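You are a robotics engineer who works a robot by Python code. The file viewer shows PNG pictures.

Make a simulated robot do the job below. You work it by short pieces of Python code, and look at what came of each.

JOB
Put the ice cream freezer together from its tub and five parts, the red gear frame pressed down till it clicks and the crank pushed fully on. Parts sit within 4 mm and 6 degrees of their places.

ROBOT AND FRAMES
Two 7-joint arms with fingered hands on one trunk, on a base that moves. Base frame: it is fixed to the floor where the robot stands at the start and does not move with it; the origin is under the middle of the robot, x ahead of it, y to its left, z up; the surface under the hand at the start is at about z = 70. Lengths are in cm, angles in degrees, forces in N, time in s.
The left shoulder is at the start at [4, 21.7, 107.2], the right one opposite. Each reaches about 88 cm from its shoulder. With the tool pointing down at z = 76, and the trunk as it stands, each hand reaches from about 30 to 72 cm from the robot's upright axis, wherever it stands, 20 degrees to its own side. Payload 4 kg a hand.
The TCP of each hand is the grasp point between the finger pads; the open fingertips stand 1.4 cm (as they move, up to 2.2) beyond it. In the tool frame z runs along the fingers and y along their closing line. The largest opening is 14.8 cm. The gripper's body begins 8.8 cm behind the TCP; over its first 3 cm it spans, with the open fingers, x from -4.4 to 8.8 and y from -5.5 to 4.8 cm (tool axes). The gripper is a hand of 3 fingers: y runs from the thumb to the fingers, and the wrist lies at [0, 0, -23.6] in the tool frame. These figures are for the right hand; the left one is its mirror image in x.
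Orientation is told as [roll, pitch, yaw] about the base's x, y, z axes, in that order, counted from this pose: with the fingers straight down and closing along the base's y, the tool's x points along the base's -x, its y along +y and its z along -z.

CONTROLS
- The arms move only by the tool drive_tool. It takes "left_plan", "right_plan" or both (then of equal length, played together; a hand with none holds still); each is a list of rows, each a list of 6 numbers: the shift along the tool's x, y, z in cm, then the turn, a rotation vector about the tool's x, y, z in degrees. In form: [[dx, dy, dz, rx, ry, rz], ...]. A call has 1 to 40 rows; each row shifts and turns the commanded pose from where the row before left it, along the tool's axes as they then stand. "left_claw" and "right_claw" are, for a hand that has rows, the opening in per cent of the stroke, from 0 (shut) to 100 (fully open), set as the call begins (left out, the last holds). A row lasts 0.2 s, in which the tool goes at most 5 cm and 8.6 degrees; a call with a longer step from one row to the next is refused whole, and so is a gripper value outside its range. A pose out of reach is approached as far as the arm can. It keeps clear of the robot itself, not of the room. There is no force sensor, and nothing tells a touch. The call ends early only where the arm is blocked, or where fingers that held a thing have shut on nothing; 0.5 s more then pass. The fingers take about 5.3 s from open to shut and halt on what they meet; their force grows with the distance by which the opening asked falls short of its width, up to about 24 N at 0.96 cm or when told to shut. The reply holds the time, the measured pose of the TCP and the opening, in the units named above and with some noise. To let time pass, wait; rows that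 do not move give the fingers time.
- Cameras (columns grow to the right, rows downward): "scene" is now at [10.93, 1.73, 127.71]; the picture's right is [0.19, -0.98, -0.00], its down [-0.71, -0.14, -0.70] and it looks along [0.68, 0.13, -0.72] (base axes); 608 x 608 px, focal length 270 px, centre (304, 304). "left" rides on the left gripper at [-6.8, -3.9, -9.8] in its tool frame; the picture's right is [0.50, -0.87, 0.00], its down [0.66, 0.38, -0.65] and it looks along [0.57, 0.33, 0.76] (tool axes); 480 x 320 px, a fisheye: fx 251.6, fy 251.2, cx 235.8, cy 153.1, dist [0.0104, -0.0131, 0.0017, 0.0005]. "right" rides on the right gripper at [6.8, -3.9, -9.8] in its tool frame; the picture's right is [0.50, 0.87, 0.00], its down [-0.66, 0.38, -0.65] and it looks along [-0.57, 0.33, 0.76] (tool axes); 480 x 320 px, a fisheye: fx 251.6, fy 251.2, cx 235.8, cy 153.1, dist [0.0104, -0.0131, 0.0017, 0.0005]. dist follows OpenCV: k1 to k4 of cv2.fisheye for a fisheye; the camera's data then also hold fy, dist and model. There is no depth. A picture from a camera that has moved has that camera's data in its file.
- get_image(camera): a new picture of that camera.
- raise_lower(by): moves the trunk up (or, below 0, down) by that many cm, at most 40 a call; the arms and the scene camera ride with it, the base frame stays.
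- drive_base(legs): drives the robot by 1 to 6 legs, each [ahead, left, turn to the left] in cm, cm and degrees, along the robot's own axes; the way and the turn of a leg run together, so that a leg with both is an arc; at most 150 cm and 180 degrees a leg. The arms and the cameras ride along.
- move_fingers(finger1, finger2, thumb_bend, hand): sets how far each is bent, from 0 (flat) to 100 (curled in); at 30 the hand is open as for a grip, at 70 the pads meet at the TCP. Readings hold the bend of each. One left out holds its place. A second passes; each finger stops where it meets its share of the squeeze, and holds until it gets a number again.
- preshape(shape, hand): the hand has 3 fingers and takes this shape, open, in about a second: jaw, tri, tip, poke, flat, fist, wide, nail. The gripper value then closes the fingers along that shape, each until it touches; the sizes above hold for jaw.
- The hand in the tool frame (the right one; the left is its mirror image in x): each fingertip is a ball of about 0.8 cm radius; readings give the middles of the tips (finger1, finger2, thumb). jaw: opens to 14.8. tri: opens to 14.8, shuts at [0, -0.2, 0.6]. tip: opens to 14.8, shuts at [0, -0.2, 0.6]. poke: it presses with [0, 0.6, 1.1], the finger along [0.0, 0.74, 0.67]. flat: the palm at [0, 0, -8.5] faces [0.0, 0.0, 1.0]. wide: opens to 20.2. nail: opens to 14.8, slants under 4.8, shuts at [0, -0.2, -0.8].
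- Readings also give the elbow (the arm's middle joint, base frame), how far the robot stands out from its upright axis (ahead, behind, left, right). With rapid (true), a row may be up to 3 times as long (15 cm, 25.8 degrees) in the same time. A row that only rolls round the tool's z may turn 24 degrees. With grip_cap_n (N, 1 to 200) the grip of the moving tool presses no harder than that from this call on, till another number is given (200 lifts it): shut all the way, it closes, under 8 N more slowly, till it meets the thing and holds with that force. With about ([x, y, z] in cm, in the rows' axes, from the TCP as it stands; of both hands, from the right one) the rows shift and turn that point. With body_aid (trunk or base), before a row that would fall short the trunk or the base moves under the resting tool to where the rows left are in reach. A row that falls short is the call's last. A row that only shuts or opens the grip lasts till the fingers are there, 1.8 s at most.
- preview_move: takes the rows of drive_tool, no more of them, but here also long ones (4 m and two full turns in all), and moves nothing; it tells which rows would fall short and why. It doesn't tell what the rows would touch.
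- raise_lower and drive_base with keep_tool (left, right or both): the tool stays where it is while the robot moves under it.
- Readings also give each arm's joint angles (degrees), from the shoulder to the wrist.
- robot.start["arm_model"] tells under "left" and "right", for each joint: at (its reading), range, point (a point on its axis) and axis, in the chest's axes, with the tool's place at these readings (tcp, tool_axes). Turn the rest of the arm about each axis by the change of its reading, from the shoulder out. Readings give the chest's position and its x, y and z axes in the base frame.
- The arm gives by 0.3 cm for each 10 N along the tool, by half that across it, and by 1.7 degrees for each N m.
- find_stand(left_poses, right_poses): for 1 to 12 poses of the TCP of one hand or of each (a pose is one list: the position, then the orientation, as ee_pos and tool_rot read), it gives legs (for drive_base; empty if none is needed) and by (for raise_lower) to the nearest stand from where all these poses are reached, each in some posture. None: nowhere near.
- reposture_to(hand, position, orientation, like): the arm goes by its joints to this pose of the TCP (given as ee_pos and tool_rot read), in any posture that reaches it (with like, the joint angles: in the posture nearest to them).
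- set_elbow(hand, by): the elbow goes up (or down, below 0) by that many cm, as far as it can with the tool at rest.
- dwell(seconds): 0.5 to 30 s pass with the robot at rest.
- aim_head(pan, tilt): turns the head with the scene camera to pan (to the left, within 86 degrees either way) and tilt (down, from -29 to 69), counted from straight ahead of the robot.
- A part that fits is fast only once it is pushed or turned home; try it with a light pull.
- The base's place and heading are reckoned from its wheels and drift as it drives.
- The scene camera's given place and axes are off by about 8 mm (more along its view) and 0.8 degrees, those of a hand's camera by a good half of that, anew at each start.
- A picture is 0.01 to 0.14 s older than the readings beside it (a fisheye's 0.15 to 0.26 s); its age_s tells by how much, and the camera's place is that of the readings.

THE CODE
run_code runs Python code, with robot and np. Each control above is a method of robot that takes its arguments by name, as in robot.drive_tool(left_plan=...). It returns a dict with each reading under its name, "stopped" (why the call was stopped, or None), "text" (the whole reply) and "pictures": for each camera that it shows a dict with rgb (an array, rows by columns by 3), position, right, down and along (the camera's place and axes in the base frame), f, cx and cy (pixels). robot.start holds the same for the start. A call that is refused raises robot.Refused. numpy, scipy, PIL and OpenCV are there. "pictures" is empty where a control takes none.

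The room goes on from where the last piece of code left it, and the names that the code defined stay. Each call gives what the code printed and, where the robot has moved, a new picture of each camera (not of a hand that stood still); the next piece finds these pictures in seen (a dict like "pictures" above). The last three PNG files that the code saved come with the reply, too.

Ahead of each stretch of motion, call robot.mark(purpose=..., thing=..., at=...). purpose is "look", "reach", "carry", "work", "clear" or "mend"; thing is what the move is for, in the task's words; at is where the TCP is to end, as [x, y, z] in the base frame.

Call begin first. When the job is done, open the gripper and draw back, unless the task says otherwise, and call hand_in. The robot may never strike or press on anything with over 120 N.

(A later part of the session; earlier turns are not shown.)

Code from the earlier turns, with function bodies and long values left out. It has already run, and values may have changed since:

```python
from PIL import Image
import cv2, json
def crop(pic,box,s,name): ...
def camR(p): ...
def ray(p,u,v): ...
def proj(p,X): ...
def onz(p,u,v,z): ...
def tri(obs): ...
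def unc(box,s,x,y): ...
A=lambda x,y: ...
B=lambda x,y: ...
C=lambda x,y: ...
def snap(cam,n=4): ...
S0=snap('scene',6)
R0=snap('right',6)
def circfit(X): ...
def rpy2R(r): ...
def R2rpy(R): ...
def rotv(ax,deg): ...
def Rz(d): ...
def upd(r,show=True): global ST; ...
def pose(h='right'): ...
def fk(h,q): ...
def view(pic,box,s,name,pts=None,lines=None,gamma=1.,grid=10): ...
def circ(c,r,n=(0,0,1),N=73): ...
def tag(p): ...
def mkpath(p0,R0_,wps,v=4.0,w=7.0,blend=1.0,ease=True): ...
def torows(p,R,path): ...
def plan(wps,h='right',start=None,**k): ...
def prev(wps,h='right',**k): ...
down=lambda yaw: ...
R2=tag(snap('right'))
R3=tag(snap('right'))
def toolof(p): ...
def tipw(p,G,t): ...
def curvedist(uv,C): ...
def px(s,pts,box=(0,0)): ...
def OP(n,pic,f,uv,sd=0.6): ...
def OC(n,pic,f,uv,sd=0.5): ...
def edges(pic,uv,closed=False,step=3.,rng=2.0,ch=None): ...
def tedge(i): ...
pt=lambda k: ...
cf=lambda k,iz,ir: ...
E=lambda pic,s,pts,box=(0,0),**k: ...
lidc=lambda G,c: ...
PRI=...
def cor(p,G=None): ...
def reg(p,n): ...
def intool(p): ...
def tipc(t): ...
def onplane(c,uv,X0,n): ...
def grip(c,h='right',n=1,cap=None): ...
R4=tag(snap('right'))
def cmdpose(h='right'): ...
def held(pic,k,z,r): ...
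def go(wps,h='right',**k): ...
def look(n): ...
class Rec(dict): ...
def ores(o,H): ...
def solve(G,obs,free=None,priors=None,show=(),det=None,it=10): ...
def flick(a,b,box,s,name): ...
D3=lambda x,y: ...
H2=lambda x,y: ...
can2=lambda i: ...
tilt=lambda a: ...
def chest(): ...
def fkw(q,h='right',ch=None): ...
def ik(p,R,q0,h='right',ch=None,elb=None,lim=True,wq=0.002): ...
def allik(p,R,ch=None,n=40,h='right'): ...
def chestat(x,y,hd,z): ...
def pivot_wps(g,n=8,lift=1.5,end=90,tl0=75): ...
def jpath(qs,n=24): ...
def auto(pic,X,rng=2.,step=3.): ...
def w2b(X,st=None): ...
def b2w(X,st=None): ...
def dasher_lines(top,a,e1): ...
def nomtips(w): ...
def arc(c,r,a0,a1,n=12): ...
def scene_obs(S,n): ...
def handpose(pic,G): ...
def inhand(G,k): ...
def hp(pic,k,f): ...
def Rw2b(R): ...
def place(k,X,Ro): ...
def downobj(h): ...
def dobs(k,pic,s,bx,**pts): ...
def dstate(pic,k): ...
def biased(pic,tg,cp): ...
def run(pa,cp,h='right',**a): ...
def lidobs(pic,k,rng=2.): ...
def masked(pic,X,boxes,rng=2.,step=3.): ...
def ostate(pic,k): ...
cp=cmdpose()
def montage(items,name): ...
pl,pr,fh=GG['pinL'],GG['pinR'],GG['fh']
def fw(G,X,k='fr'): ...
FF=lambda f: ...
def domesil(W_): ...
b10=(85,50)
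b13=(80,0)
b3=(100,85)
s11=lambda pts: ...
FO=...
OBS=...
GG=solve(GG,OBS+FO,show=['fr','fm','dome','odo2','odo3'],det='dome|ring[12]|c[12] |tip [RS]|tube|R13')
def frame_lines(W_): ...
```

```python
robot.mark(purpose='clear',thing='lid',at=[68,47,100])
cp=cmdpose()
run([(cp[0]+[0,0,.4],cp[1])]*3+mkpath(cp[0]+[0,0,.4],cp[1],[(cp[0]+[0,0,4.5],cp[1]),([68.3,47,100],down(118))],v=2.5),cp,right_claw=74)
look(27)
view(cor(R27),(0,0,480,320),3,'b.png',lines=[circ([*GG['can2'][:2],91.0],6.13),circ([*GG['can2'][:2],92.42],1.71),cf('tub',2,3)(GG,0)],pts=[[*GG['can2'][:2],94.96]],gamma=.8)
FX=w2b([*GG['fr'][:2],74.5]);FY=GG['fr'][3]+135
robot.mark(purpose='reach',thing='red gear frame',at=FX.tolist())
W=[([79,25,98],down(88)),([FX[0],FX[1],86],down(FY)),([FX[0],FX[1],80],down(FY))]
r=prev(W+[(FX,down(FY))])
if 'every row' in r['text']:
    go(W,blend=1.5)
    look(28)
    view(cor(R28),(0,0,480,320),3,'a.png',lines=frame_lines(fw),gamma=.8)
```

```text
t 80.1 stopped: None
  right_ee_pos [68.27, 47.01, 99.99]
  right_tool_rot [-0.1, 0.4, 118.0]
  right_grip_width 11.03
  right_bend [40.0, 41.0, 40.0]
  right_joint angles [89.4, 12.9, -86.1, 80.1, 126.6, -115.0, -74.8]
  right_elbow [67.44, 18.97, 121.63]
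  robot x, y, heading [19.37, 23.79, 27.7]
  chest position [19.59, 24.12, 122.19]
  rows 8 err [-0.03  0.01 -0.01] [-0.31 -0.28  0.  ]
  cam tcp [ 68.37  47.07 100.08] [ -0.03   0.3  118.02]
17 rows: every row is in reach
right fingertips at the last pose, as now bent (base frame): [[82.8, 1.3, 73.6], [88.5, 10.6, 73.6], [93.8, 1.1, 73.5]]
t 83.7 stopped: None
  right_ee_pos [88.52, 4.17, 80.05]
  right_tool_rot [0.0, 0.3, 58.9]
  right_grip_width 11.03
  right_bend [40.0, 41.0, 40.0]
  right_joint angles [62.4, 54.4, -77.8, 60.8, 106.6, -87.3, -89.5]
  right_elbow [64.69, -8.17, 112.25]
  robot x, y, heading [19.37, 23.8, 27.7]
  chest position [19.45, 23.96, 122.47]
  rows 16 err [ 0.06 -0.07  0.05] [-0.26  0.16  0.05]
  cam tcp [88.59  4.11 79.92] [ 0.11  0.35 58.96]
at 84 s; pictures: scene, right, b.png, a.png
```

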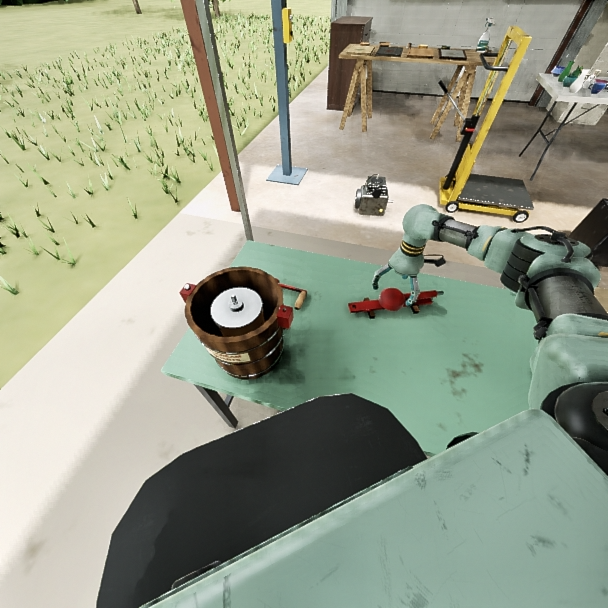

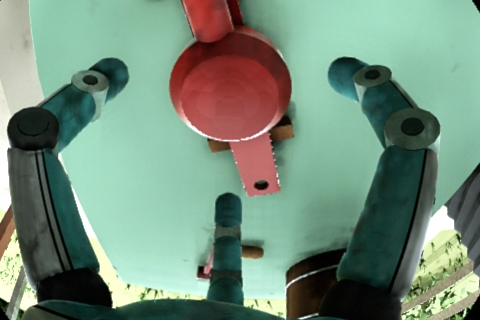

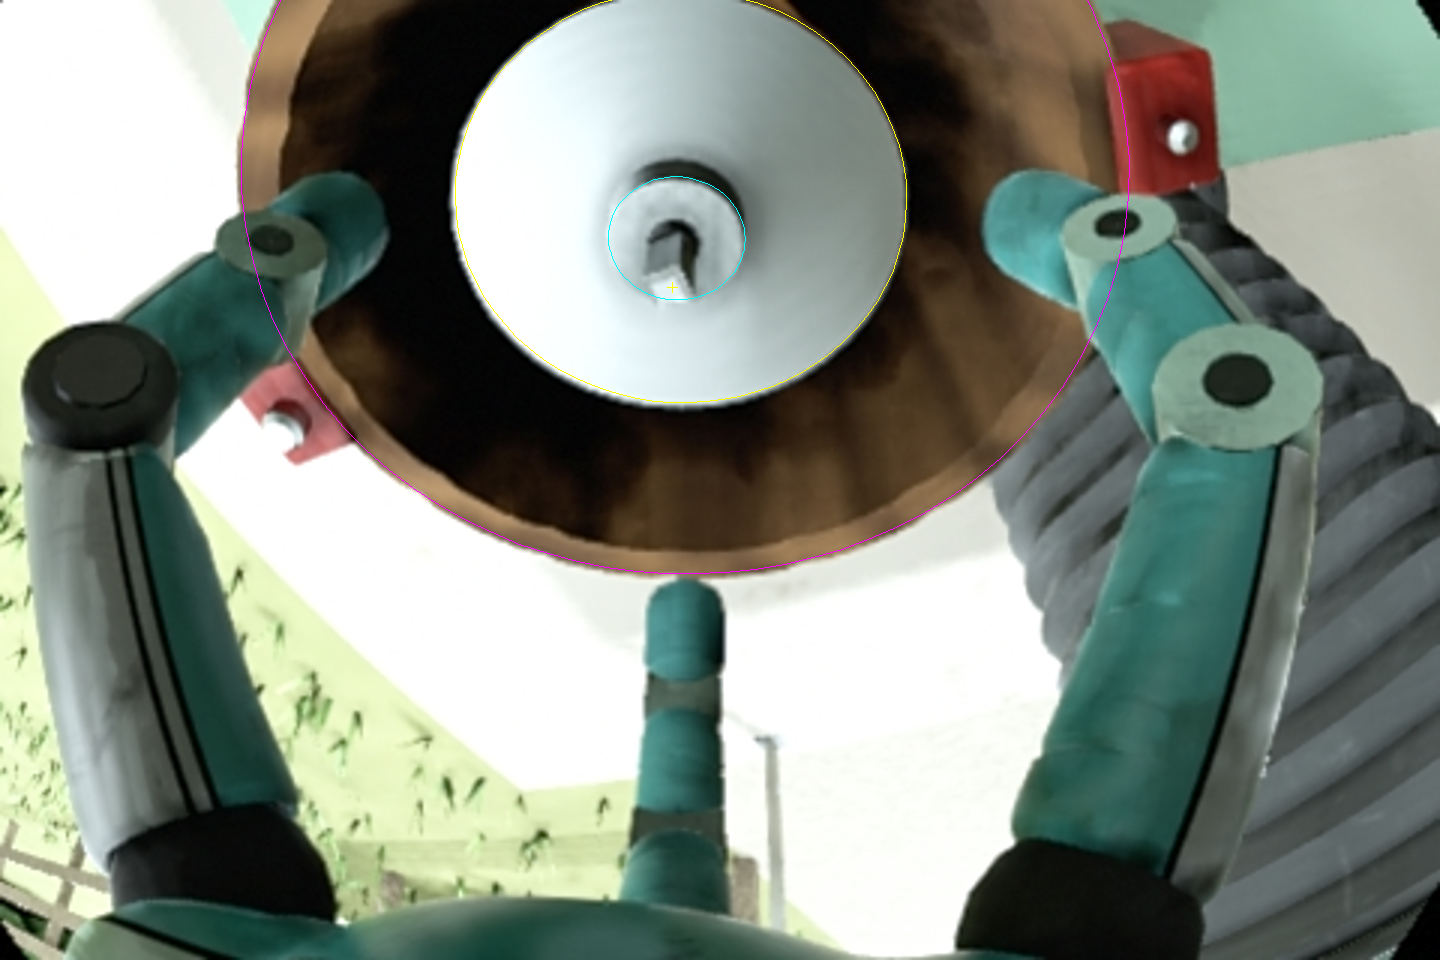

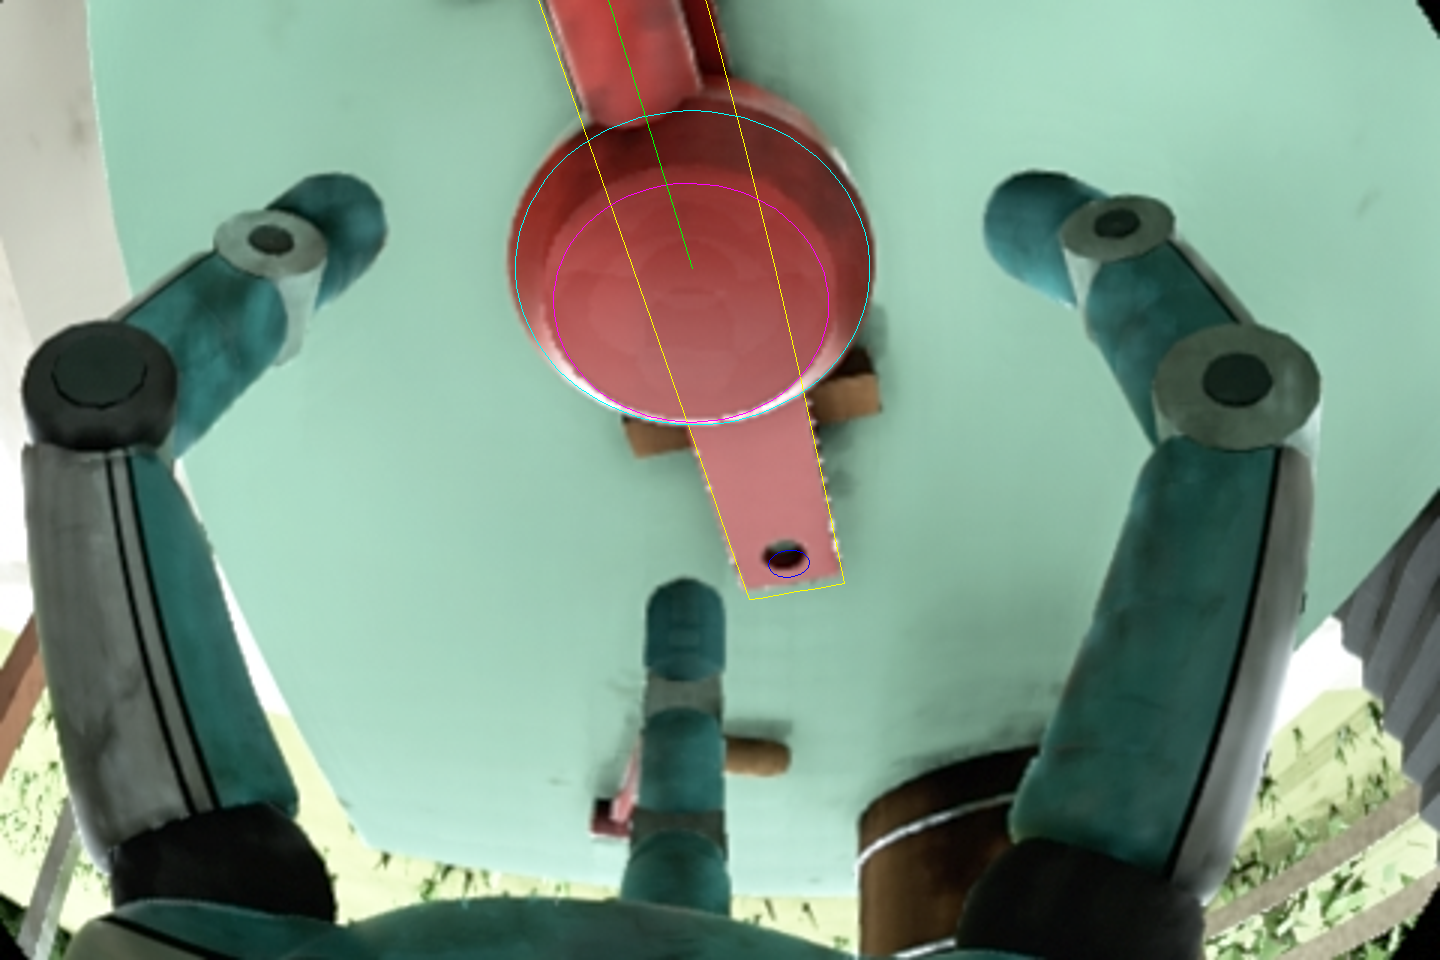

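```python
FO=[o for o in FO if o['n'] not in ('dome R13',)]
FO+=[OC('ring1 R28',R28,lambda G,c:fw(G,circ([0,0,G['dome'][1]],G['dome'][0])),np.r_[E(R28,3,[(560,135),(520,195),(507,260),(522,325),(560,380)]),E(R28,3,[(860,185),(876,250),(865,315),(830,370)])]),
 OC('ring2 R28',R28,lambda G,c:fw(G,circ([0,0,G['dome'][3]],G['dome'][2])),E(R28,3,[(546,280),(565,222),(615,180),(690,163),(765,180),(815,225)],rng=1.5)),
 OP('fh R28',R28,pt('fh'),px(3,[(784.5,555)])),OP('c1 R28',R28,FF(lambda m:[-m[1],m[2],0]),px(3,[(744,591)])),OP('c2 R28',R28,FF(lambda m:[-m[1],-m[2],0]),px(3,[(843,576)])),
 OC('far R28',R28,FF(lambda m:np.linspace([-15,m[2],0],[0,m[2],0],12)),E(R28,3,[(697,455),(740,580)])),OC('near R28',R28,FF(lambda m:np.linspace([-15,-m[2],0],[0,-m[2],0],12)),E(R28,3,[(815,430),(840,565)]))]
OBS+=[OC('t R28 far',R28,tedge(2),np.r_[E(R28,3,[(86,5),(100,140),(128,280)]),E(R28,3,[(190,470),(265,660),(360,835)])],1),
 OP('pinR R27',R27,pt('pinR'),px(3,[(1184,137)]),1),OP('pinL R27',R27,pt('pinL'),px(3,[(280,435)]),1),
 OC('tubo R27',R27,cf('tub',2,3),np.r_[E(R27,3,[(272,5),(245,90),(238,160),(245,210)]),E(R27,3,[(365,447),(460,520),(570,563),(690,576),(820,558),(940,510),(1020,445)])],.8)]
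GG=solve(GG,OBS+FO,show=['fr','fm','dome','odo3','d_R28','pinL','pinR','tub'],det='28|27')
FX=w2b([*GG['fr'][:2],GG['fr'][2]+1.7]);FY=GG['fr'][3]+135;print(FX,FY)
go([(FX,down(FY))],v=2.2)
grip(0)
look(29)
view(cor(R29),(0,0,480,320),3,'a.png',lines=frame_lines(fw),gamma=.8)
```

```text
fr [ 88.51   4.35  72.56 -76.56] +- [0.07 0.07 0.09 0.16]
fm [12.37 13.92  1.78  2.02 14.87 17.33  1.1   0.5   1.  ] +- [0.04 0.06 0.01 0.15 0.16 0.14 1.   1.   0.3 ]
dome [3.91 2.79 2.95 4.05 1.47 5.04] +- [0.02 0.05 0.03 0.05 0.8  0.58]
odo3 [0.06 0.15 0.05] +- [0.07 0.08 0.1 ]
d_R28 [-0.04  0.08 -0.    0.1  -0.03  0.04] +- [0.06 0.06 0.05 0.09 0.09 0.09]
pinL [70.53 59.93 94.62] +- [0.07 0.11 0.13]
pinR [65.9  35.59 94.54] +- [0.06 0.07 0.1 ]
tub [68.18 47.72 93.42 11.46 10.14 72.2   4.55  9.5 ] +- [0.05 0.05 0.08 0.02 0.02 0.26 0.05 1.  ]
   t R28 far        n=67 mean -0.81 rms 0.95 
   pinR R27         n=2 mean -0.22 rms 0.37 [-0.52  0.08]
   pinL R27         n=2 mean 0.21 rms 0.27 [0.05 0.38]
   tubo R27         n=100 mean -0.32 rms 0.51 
   ring1 R28        n=48 mean -0.36 rms 0.43 
   ring2 R28        n=37 mean -0.06 rms 0.26 
   fh R28           n=2 mean 0.54 rms 0.63 [0.22 0.86]
   c1 R28           n=2 mean 0.35 rms 0.56 [-0.08  0.78]
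   c2 R28           n=2 mean -0.04 rms 0.39 [-0.43  0.35]
   far R28          n=14 mean 0.15 rms 0.43 
   near R28         n=15 mean -0.01 rms 0.83 
[88.45  4.16 74.26] 58.44020046390011
t 85.2 stopped: None
  right_ee_pos [88.53, 4.07, 74.03]
  right_tool_rot [-0.1, 0.1, 58.4]
  right_grip_width 11.03
  right_bend [40.0, 41.0, 40.0]
  right_joint angles [57.0, 49.2, -76.4, 51.3, 103.1, -79.7, -96.5]
  right_elbow [64.69, -5.7, 109.04]
  robot x, y, heading [19.37, 23.8, 27.7]
  chest position [19.45, 23.96, 122.47]
  rows 4 err [ 0.08 -0.09 -0.23] [-0.14 -0.03 -0.04]
t 88.3 stopped: None
  right_ee_pos [88.54, 4.04, 74.02]
  right_tool_rot [-0.2, 0.2, 58.3]
  right_grip_width 7.19
  right_bend [50.0, 49.0, 51.0]
  right_joint angles [57.0, 49.2, -76.4, 51.3, 103.1, -79.7, -96.4]
  right_elbow [64.69, -5.7, 109.04]
  robot x, y, heading [19.37, 23.79, 27.7]
  chest position [19.46, 23.95, 122.47]
  tips [[3.87, 2.2, 0.59], [-3.98, 2.26, 0.62], [0.02, -4.22, 0.59]]
  cam tcp [88.69  4.02 74.17] [-0.16  0.09 58.2 ]
at 88 s; pictures: scene, right, a.png
```

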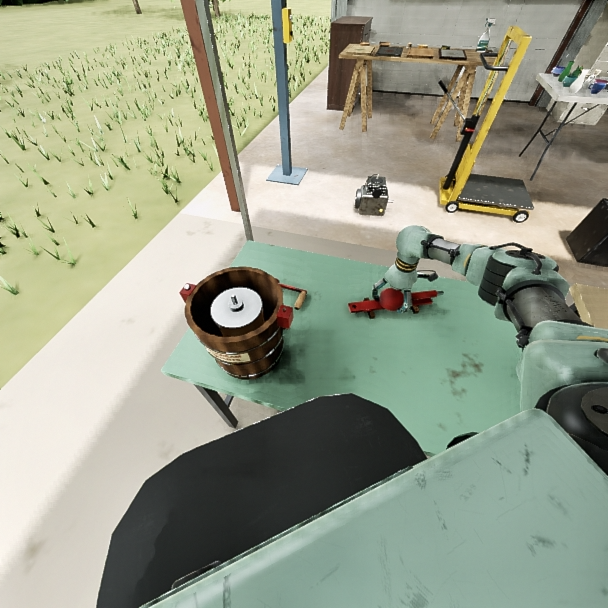

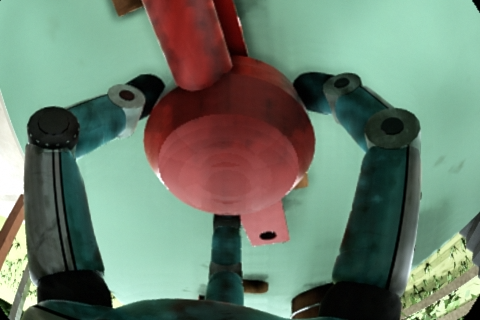

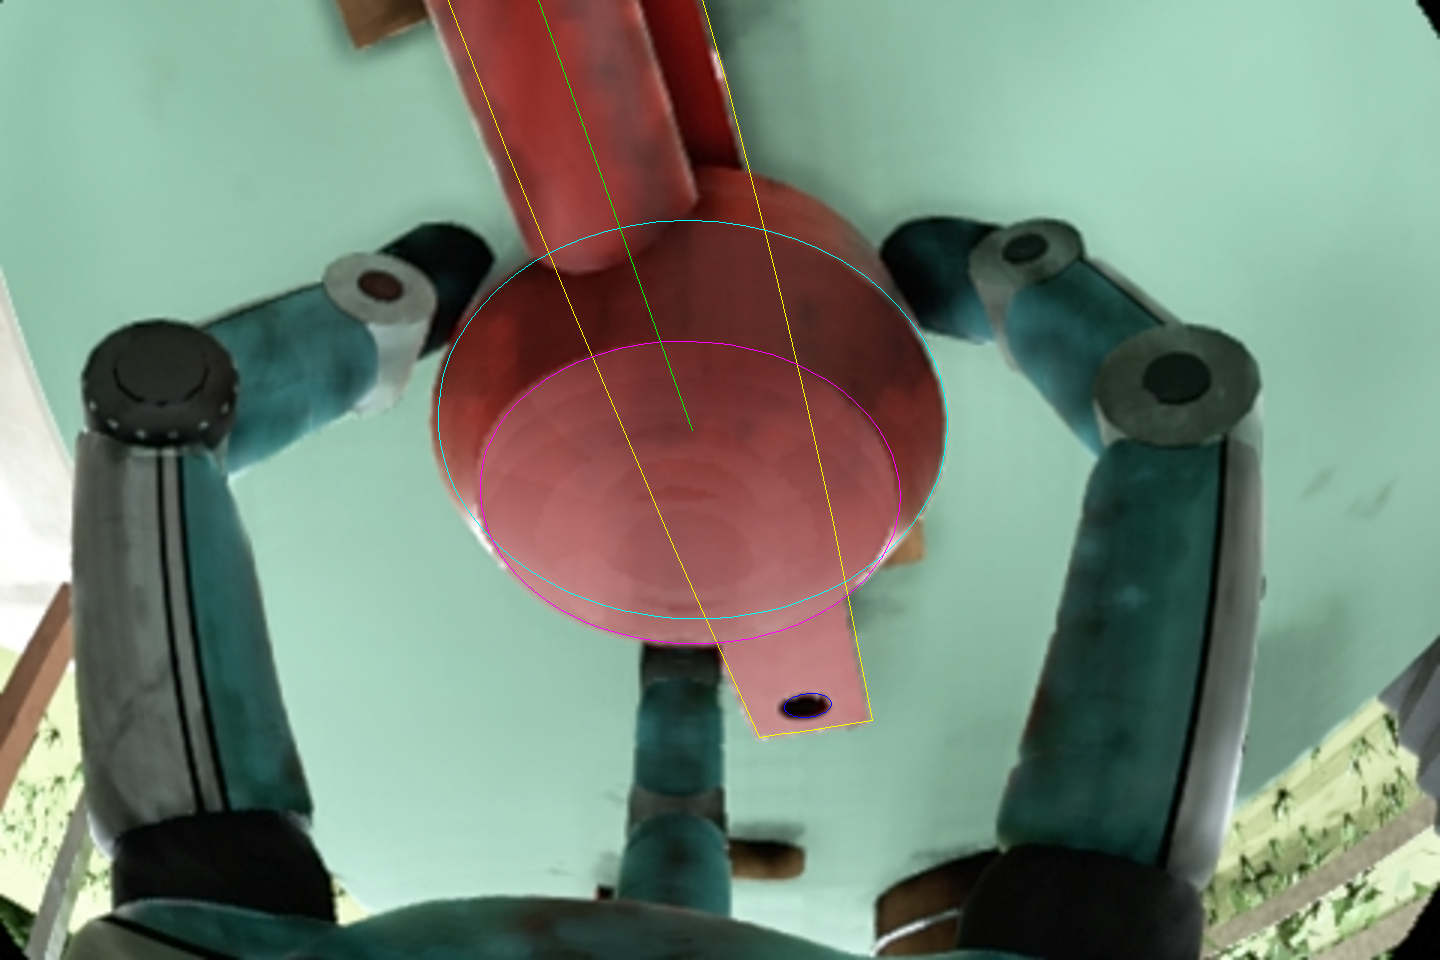

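```python
o,R=handpose(R29,GG);t=R.T@(GG['fr'][:3]-o);M=R.T@downobj(GG['fr'][3])
GG['hf']=np.r_[t,0,0,np.degrees(np.arctan2(M[1,0],M[0,0]))];print(GG['hf'])
d=GG['pinR']-GG['pinL'];EH=np.degrees(np.arctan2(d[1],d[0]));TC=((GG['pinR']+GG['pinL'])[:2]/2+GG['tub'][:2]+GG['can2'][:2])/3;print(EH,TC)
tg=place('hf',[*TC,98.3],downobj(EH))
robot.mark(purpose='carry',thing='red gear frame',at=(tg[0]-[0,0,3.6]).tolist())
W=[(FX+[0,0,6],down(FY)),([83,13,101],down(50)),(tg[0]+[0,0,1.5],tg[1]),tg]
r=prev(W)
def hfW(pic,k='hf'):return lambda G,X:hp(pic,k,lambda G_:np.array(X,float)*[1,-1,-1])(G,0)
if 'every row' in r['text']:
    go(W,v=3.2)
    look(30)
    view(cor(R30),(0,0,480,320),3,'a.png',lines=frame_lines(hfW(R30))+[cf('tub',2,3)(GG,0)],pts=[GG['pinL']],gamma=.8)
    view(cor(S30),(165,220,325,350),8,'b.png',lines=frame_lines(hfW(R30)),pts=[GG['pinR']],gamma=.7)
```

```text
[  0.01   0.28   1.61   0.     0.   -45.19]
-100.78493269260758 [68.2  47.74]
19 rows: every row is in reach
right fingertips at the last pose, as now bent (base frame): [[63.7, 46.9, 99.7], [70.2, 51.4, 99.7], [70.5, 43.8, 99.7]]
t 94.3 stopped: None
  right_ee_pos [68.26, 47.47, 100.02]
  right_tool_rot [0.1, 0.0, 34.1]
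  right_grip_width 7.19
  right_bend [50.0, 49.0, 51.0]
  right_joint angles [95.2, 12.2, -95.7, 79.1, 128.7, -104.4, 3.1]
  right_elbow [67.37, 19.47, 125.06]
  robot x, y, heading [19.37, 23.8, 27.7]
  chest position [19.58, 24.11, 122.24]
  rows 23 err [-0.07  0.13  0.11] [0.08 0.06 0.12]
  cam tcp [68.35 47.51 99.99] [ 0.16  0.11 34.  ]
at 94 s; pictures: scene, right, a.png, b.png
```

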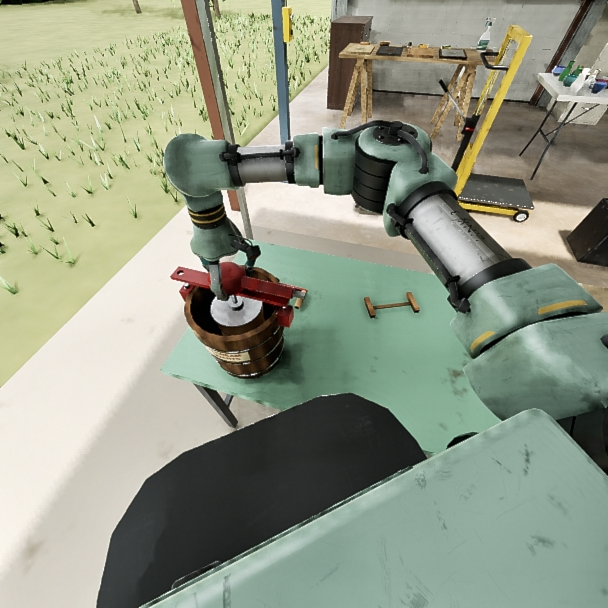

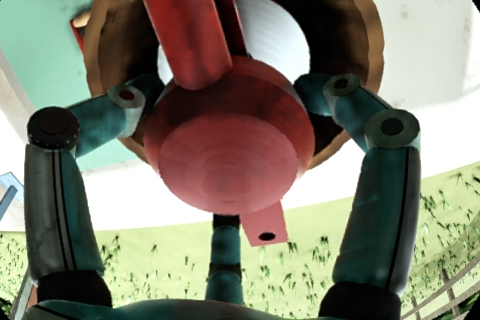

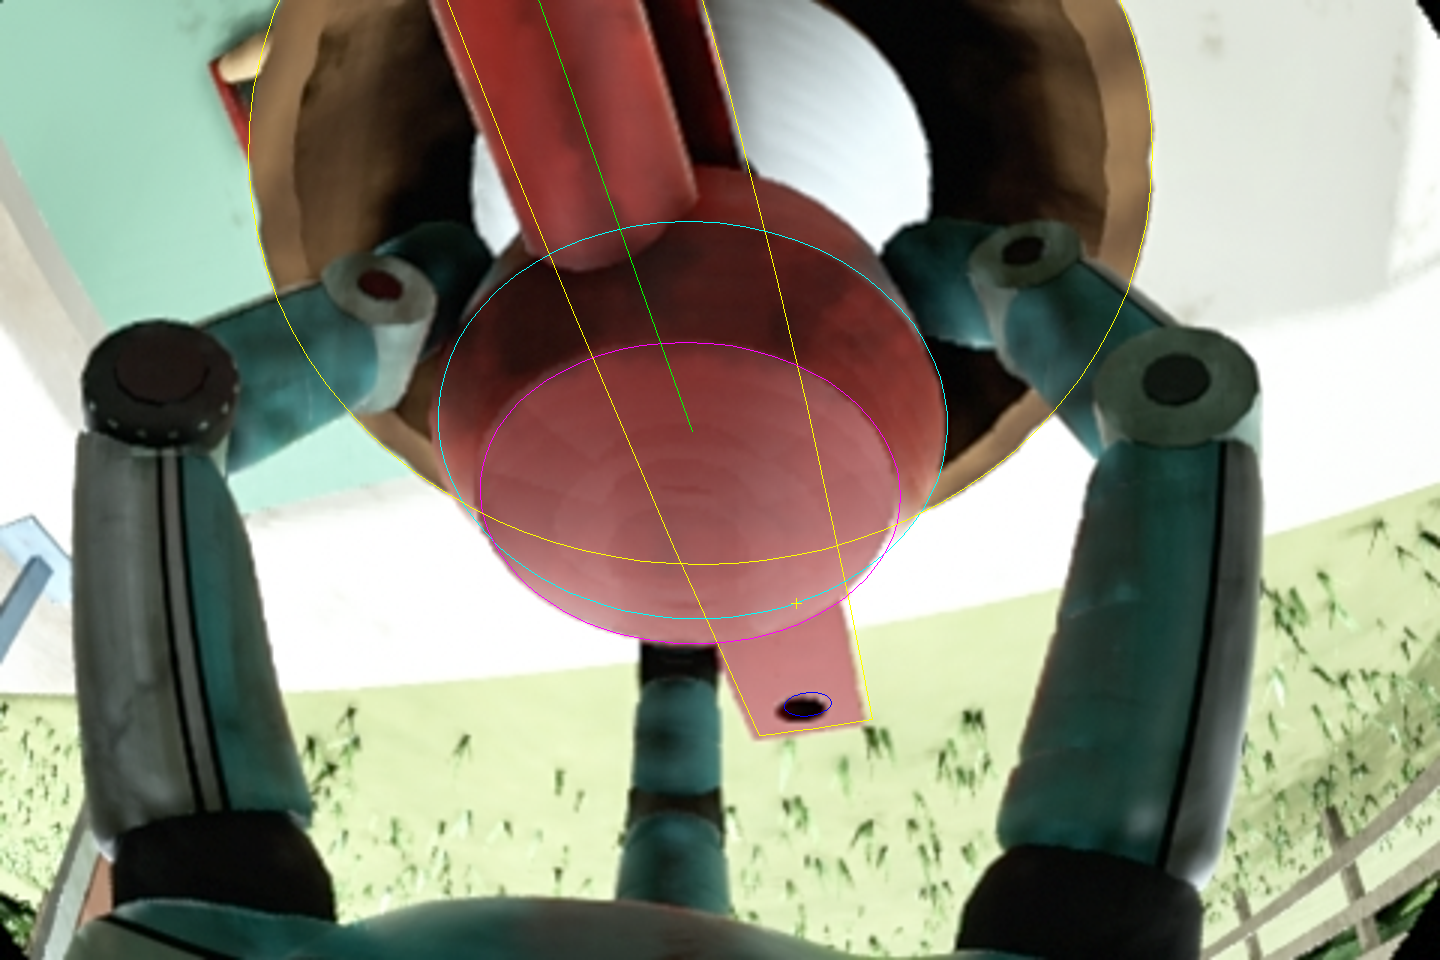

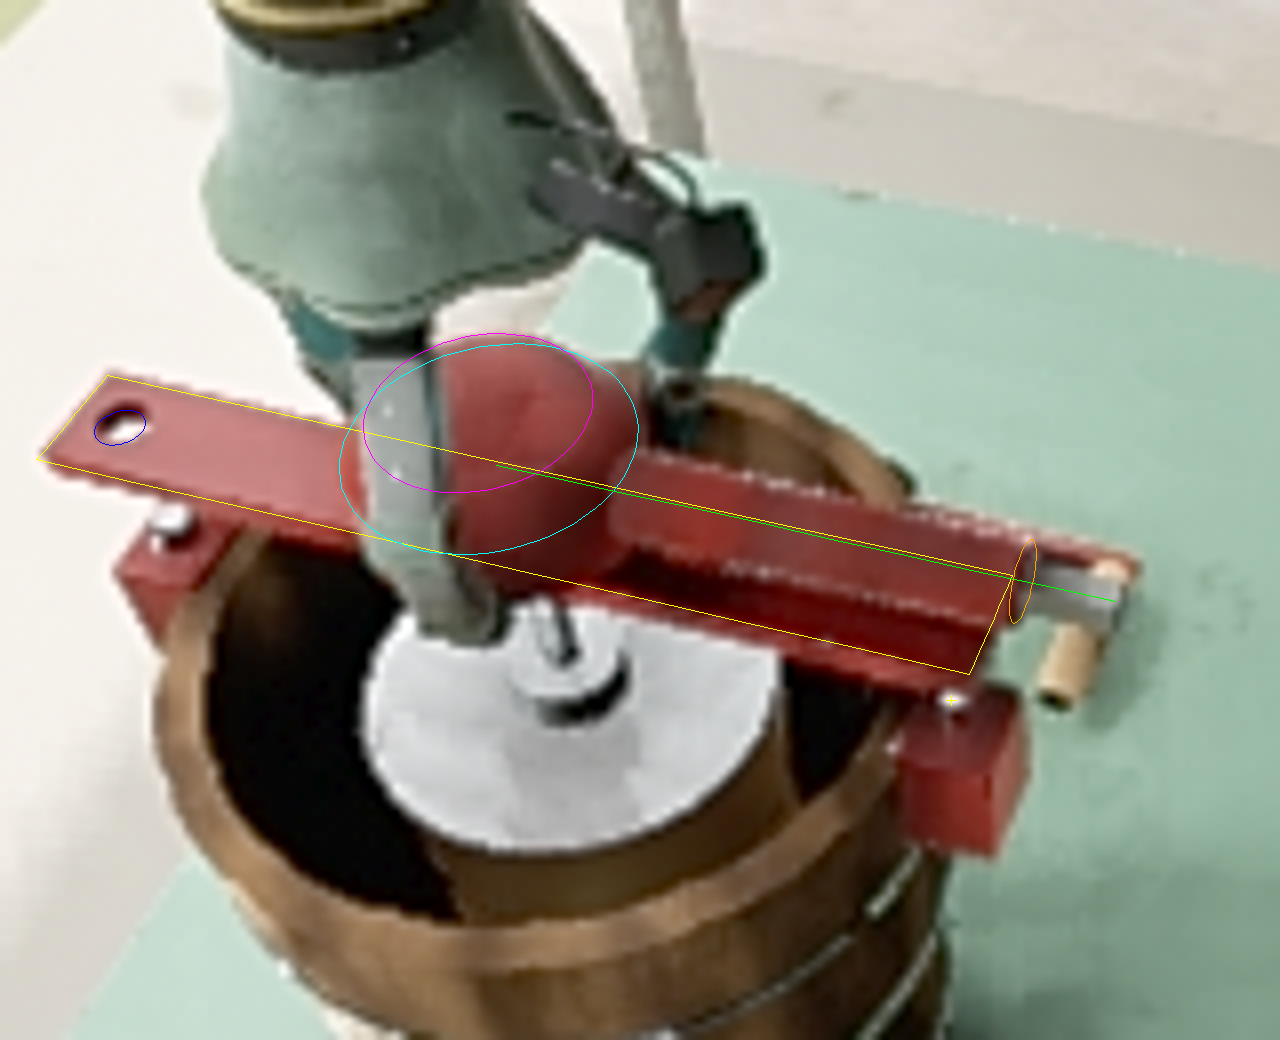

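```python
s30=(165,220)
def HF(pic,f,k='hf'):return lambda G,c:hfW(pic,k)(G,f(G['fm']))
def HD(pic,iz,ir,k='hf'):return lambda G,c:hfW(pic,k)(G,circ([0,0,G['dome'][iz]],G['dome'][ir]))
def tubesil(W_,sg):
    def f(G,c):
        m=G['fm'];X=W_(G,np.linspace([2,0,m[3]],[16,0,m[3]],15));a=X[-1]-X[0];a/=np.linalg.norm(a)
        v=c['position']-X[0];v-=a*(v@a);D=np.linalg.norm(v);v/=D;n=np.cross(a,v);s=m[6]/D
        return X+m[6]*(v*s+sg*n*np.sqrt(1-s*s))
    return f
ln=lambda a,b:(lambda m:np.linspace(a(m),b(m),14))
HO=[OC('h ring1 R30',R30,HD(R30,1,0),np.r_[E(R30,3,[(445,360),(432,410),(438,470)],rng=1.5),E(R30,3,[(460,512),(485,550)],rng=1.5),E(R30,3,[(935,360),(947,410),(943,460)],rng=1.5)]),
 OC('h ring2 R30',R30,HD(R30,3,2),np.r_[E(R30,3,[(482,460),(515,398),(590,355),(690,340),(790,358),(860,405),(895,465)],rng=1.5),E(R30,3,[(540,600),(585,628),(630,641)],rng=1.5)]),
 OP('h fh R30',R30,HF(R30,lambda m:[-m[0],0,0]),px(3,[(801,710)])),OP('h c1 R30',R30,HF(R30,lambda m:[-m[1],m[2],0]),px(3,[(753,742)])),OP('h c2 R30',R30,HF(R30,lambda m:[-m[1],-m[2],0]),px(3,[(867,726)])),
 OC('h tubeL R30',R30,tubesil(hfW(R30),-1),E(R30,3,[(430,8),(478,125),(520,225)]),1),OC('h tubeR R30',R30,tubesil(hfW(R30),1),E(R30,3,[(643,8),(670,105),(694,188)]),1),
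 OC('h near R30',R30,HF(R30,lambda m:np.linspace([0,-m[2],0],[14,-m[2],0],14)),E(R30,3,[(705,8),(744,160)]),1.5),
 OP('h fh S30',S30,HF(R30,lambda m:[-m[0],0,0]),px(8,[(121,422)],s30)),OP('h c1 S30',S30,HF(R30,lambda m:[-m[1],m[2],0]),px(8,[(108,371)],s30)),OP('h c2 S30',S30,HF(R30,lambda m:[-m[1],-m[2],0]),px(8,[(38,456)],s30)),
 OC('h far S30',S30,HF(R30,lambda m:np.linspace([-14,m[2],0],[0,m[2],0],14)),E(S30,8,[(125,374),(335,424)],s30)),
 OC('h nb S30',S30,HF(R30,lambda m:np.linspace([-14,-m[2],-m[8]],[14,-m[2],-m[8]],14)),np.r_[E(S30,8,[(60,480),(150,500)],s30,rng=1.2),E(S30,8,[(555,595),(770,650)],s30,rng=1.2),E(S30,8,[(260,526),(350,548)],s30,rng=1.2)]),
 OC('h tubeL S30',S30,tubesil(hfW(R30),-1),np.r_[E(S30,8,[(700,460),(880,500)],s30,rng=1.2),E(S30,8,[(925,508),(1010,528)],s30,rng=1.2)],.8),
 OP('h tip S30',S30,HF(R30,lambda m:[m[5],0,m[3]]),px(8,[(1118,603)],s30),1)]
GG['lid2']=np.array([*GG['can2'][:2],91.05]);lid2=lambda G,c:circ(G['lid2'],G['lid'][3])
OBS+=[OC('tubi S30',S30,cf('tub',2,4),auto(S30,arc(GG['tub'][:3],GG['tub'][4],100,215),rng=2.)),
 OC('tubo R30',R30,cf('tub',2,3),np.r_[E(R30,3,[(247,165),(255,230),(278,290)]),E(R30,3,[(358,420),(400,460),(440,490)]),E(R30,3,[(945,505),(1010,460),(1062,410)]),E(R30,3,[(1130,290),(1152,190),(1150,100),(1124,8)])],.8),
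 OC('lid2 R30',R30,lid2,np.r_[E(R30,3,[(825,5),(885,58),(922,125),(932,190)]),E(R30,3,[(476,145),(471,190),(474,222)])]),
 OC('lid2 R27',R27,lid2,E(R27,3,[(600,8),(500,75),(452,190),(485,310),(570,385),(680,408),(790,382),(875,305),(908,195),(870,75),(770,8)])),
 OC('lid2 S30',S30,lid2,E(S30,8,[(395,625),(362,700),(385,780),(460,838),(570,853),(690,815),(765,735),(780,670)],s30,rng=1.2))]
GG=solve(GG,OBS+FO+HO,show=['hf','fm','dome','odo3','d_R30','pinL','pinR','tub','lid2'],det='30')
ostate(R30,'hf');print(hfW(R30)(GG,[[-12.38,0,0],[12.38,0,0]]))
```

```text
hf [  0.     0.18   1.54  -0.31  -0.38 -44.82] +- [0.04 0.03 0.08 0.23 0.23 0.14]
fm [12.38 13.95  1.78  2.05 14.87 17.31  1.18  0.5   0.94] +- [0.04 0.05 0.01 0.08 0.16 0.12 0.01 1.   0.09]
dome [3.92 2.8  2.94 4.03 2.38 4.55] +- [0.02 0.04 0.02 0.04 0.39 0.45]
odo3 [0.07 0.13 0.07] +- [0.07 0.07 0.1 ]
d_R30 [ 0.01 -0.01  0.   -0.05 -0.01  0.05] +- [0.05 0.05 0.04 0.09 0.09 0.09]
pinL [70.52 59.91 94.63] +- [0.07 0.11 0.13]
pinR [65.9  35.59 94.54] +- [0.06 0.06 0.1 ]
tub [68.17 47.71 93.43 11.46 10.14 72.21  4.55  9.5 ] +- [0.04 0.05 0.08 0.02 0.02 0.26 0.05 1.  ]
lid2 [68.2  47.82 91.03] +- [0.05 0.06 0.09]
   tubi S30         n=27 mean 0.11 rms 0.22 
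   tubo R30         n=69 mean -0.02 rms 0.43 
   lid2 R30         n=32 mean 0.07 rms 0.18 
   lid2 S30         n=28 mean -0.10 rms 0.19 
   h ring1 R30      n=20 mean -0.10 rms 0.48 
   h ring2 R30      n=47 mean 0.05 rms 0.27 
   h fh R30         n=2 mean 0.24 rms 0.40 [ 0.56 -0.09]
   h c1 R30         n=2 mean 0.10 rms 0.35 [ 0.44 -0.24]
   h c2 R30         n=2 mean -0.12 rms 0.19 [ 0.03 -0.27]
   h tubeL R30      n=26 mean -0.19 rms 0.51 
   h tubeR R30      n=20 mean -0.03 rms 0.12 
   h near R30       n=17 mean 0.77 rms 1.01 
   h fh S30         n=2 mean 0.10 rms 0.19 [ 0.26 -0.06]
   h c1 S30         n=2 mean 0.02 rms 0.25 [ 0.26 -0.23]
   h c2 S30         n=2 mean -0.12 rms 0.29 [ 0.14 -0.38]
   h far S30        n=7 mean -0.14 rms 0.17 
   h nb S30         n=16 mean 0.01 rms 0.31 
   h tubeL S30      n=9 mean 0.39 rms 0.58 
   h tip S30        n=2 mean 0.05 rms 0.08 [ 0.12 -0.02]
hf at [68.27 47.8  98.45] rpy [ 0.12 -0.48 78.93]
[[70.65 59.95 98.55]
 [65.89 35.65 98.35]]
at 94 s; pictures: none, as the robot has not moved
```

```python
cp=cmdpose();d=GG['pinR']-GG['pinL'];EH=np.degrees(np.arctan2(d[1],d[0]));TC=np.array([68.2,47.76])
W=[biased(R30,place('hf',[*TC,95.8],downobj(EH)),cp)]
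go(W,v=.8,start=cp)
look(31)
def retrack(obs,a,b,n0,n1):
    out=[]
    for o in obs:
        if o['pic'] is a and o['k']=='c':
            X=o['f'](GG,cor(a));C=proj(cor(a),X);Cb=proj(cor(b),X);i=((o['uv'][:,None]-C)**2).sum(2).argmin(1);uv=o['uv']+(Cb-C)[i]
            segs=np.split(uv,np.where(np.linalg.norm(np.diff(o['uv'],axis=0),axis=1)>10)[0]+1)
            e=[edges(b,s[[0,len(s)//3,2*len(s)//3,-1]] if len(s)<20 else s[::5],rng=2) for s in segs if len(s)>=4];e=[x for x in e if len(x)]
            if e:out.append(dict(o,pic=b,uv=np.concatenate(e),n=o['n'].replace(n0,n1)))
    return out
ostate(R31,'hf');print(hfW(R31)(GG,[[-12.38,0,0],[12.38,0,0]]))
view(cor(R31),(0,0,480,320),3,'a.png',lines=frame_lines(hfW(R31))+[cf('tub',2,3)(GG,0),lid2(GG,0)],pts=[GG['pinL']],gamma=.8)
view(cor(S31),(165,230,325,360),8,'b.png',lines=frame_lines(hfW(R31))+[cf('tub',2,4)(GG,0)],pts=[GG['pinR'],GG['pinL']],gamma=.7)
```

```text
t 95.7 stopped: None
  right_ee_pos [68.39, 47.3, 97.42]
  right_tool_rot [-0.2, 0.3, 33.9]
  right_grip_width 7.18
  right_bend [50.0, 49.0, 51.0]
  right_joint angles [92.6, 12.2, -96.2, 79.0, 125.6, -102.9, 2.5]
  right_elbow [67.25, 19.51, 123.11]
  robot x, y, heading [19.37, 23.8, 27.7]
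  chest position [19.59, 24.11, 122.24]
  rows 5 err [0.07 0.05 0.2 ] [ 0.15  0.11 -0.32]
  cam tcp [68.44 47.36 97.44] [-0.23  0.2  34.09]
hf at [68.36 47.66 95.9 ] rpy [-0.07 -0.19 78.97]
[[70.73 59.82 95.94]
 [65.99 35.51 95.86]]
at 96 s; pictures: scene, right, a.png, b.png
```

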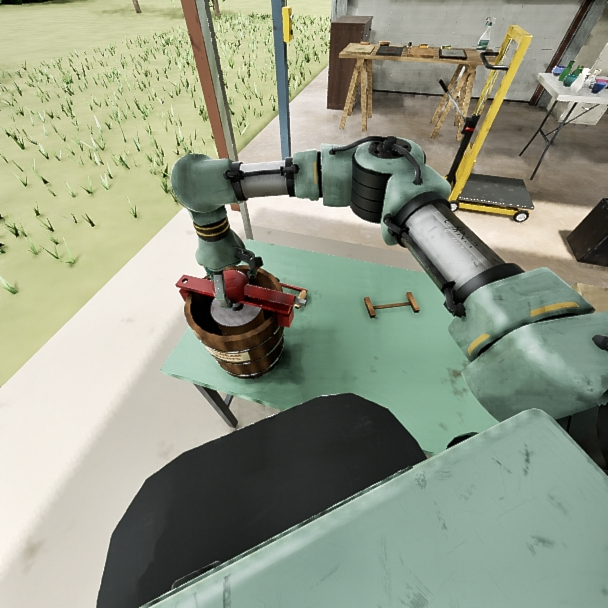

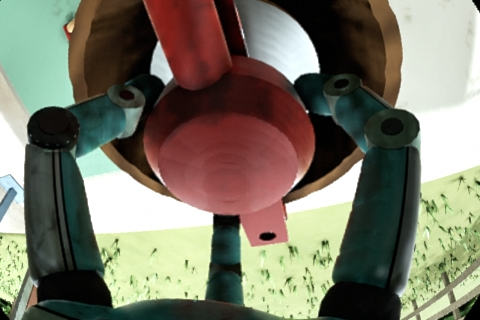

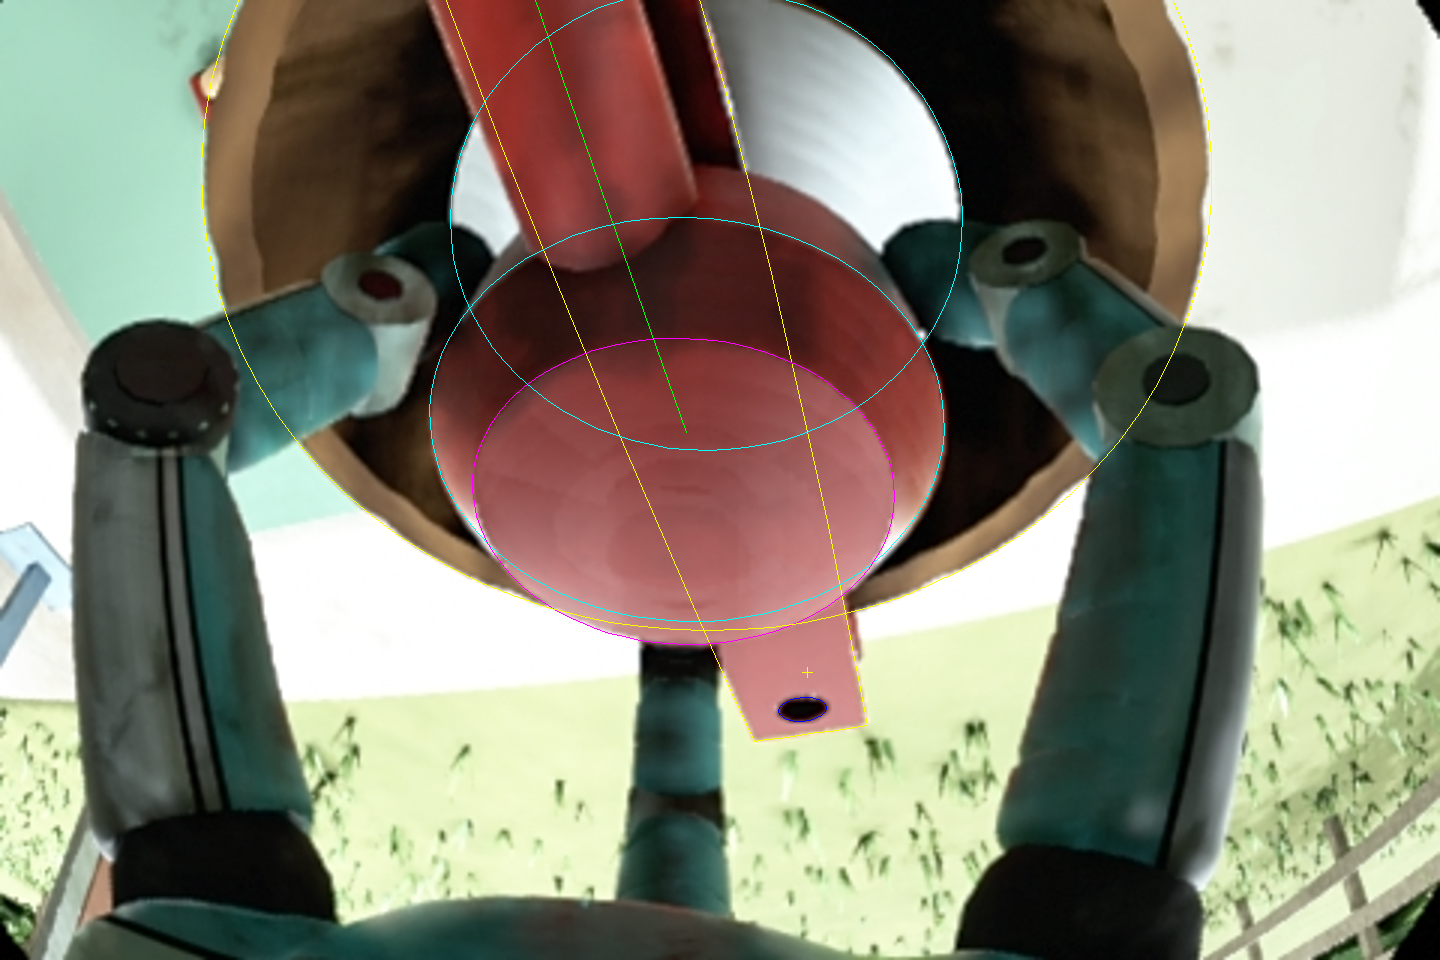

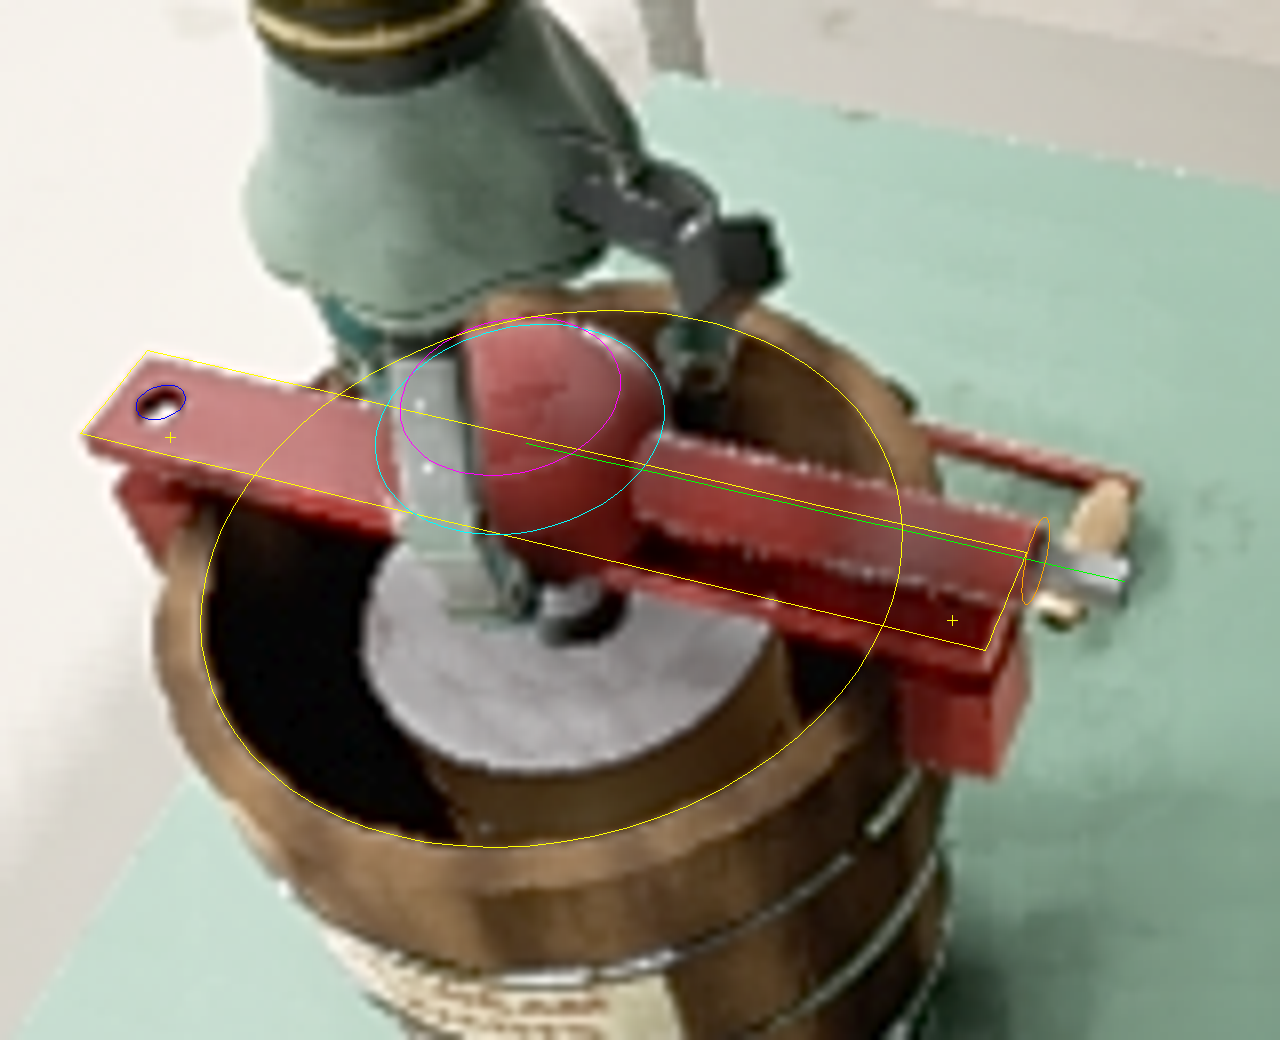

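```python
s31=(165,230)
N31=retrack([o for o in OBS if o['n'] in('tubo R30','lid2 R30')],R30,R31,'30','31')+retrack([o for o in OBS if o['n'] in('tubi S30','lid2 S30')],S30,S31,'30','31')
HO+=[OP('h fh S31',S31,HF(R31,lambda m:[-m[0],0,0]),px(8,[(160,403)],s31)),OP('h c2 S31',S31,HF(R31,lambda m:[-m[1],-m[2],0]),px(8,[(80,437)],s31)),
 OC('h far S31',S31,HF(R31,lambda m:np.linspace([-14,m[2],0],[0,m[2],0],14)),E(S31,8,[(165,357),(290,385)],s31)),
 OC('h nb S31',S31,HF(R31,lambda m:np.linspace([-14,-m[2],-m[8]],[14,-m[2],-m[8]],14)),E(S31,8,[(640,597),(760,624)],s31,rng=1.2)),OP('h tip S31',S31,HF(R31,lambda m:[m[5],0,m[3]]),px(8,[(1124,581)],s31),1)]
OBS+=N31
GG=solve(GG,OBS+FO+HO,show=['hf','d_R31','pinL','pinR'],det='31')
X,M=ostate(R31,'hf');print(hfW(R31)(GG,[[-12.38,0,0],[12.38,0,0]]))
cp=cmdpose()
W=[biased(R31,place('hf',[*TC,z],downobj(EH)),cp) for z in (95.7,95.4,95.1,94.8,94.5)];print(W[0][0]-cp[0])
run(W,cp)
look(32);ostate(R32,'hf')
flick(R31,R32,(0,0,480,320),3,'a.png')
view(cor(S32),(165,230,325,360),8,'b.png',gamma=.7)
```

```text
hf [  0.01   0.18   1.54  -0.34  -0.34 -44.85] +- [0.04 0.03 0.08 0.22 0.23 0.14]
d_R31 [-0.05 -0.03  0.06 -0.03 -0.01  0.03] +- [0.04 0.05 0.04 0.09 0.09 0.09]
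pinL [70.51 59.9  94.63] +- [0.07 0.1  0.12]
pinR [65.9  35.58 94.54] +- [0.06 0.06 0.1 ]
   tubo R31         n=71 mean 0.29 rms 0.65 
   lid2 R31         n=28 mean 0.08 rms 0.18 
   tubi S31         n=26 mean 0.14 rms 0.24 
   lid2 S31         n=25 mean 0.05 rms 0.14 
   h fh S31         n=2 mean 0.19 rms 0.21 [0.1  0.28]
   h c2 S31         n=2 mean 0.01 rms 0.03 [ 0.03 -0.02]
   h far S31        n=5 mean -0.23 rms 0.30 
   h nb S31         n=5 mean -0.11 rms 0.13 
   h tip S31        n=2 mean 0.19 rms 0.19 [0.18 0.2 ]
hf at [68.28 47.62 95.96] rpy [-0.03 -0.15 79.05]
[[70.63 59.77 95.99]
 [65.93 35.46 95.93]]
[-0.08  0.15 -0.26]
t 97.1 stopped: None
  right_ee_pos [68.22, 47.42, 96.46]
  right_tool_rot [-0.5, 0.2, 34.4]
  right_grip_width 7.19
  right_bend [50.0, 50.0, 51.0]
  right_joint angles [91.5, 11.8, -96.3, 78.6, 124.4, -102.4, 2.0]
  right_elbow [67.07, 19.32, 122.85]
  robot x, y, heading [19.36, 23.79, 27.7]
  chest position [19.5, 24.07, 122.15]
  rows 5 err [ 0.   -0.02  0.63] [ 0.1  -0.14 -0.02]
  cam tcp [68.24 47.42 96.47] [-0.4   0.29 34.41]
hf at [68.13 47.71 94.93] rpy [-0.07  0.01 79.35]
at 97 s; pictures: scene, right, a.png, b.png
```

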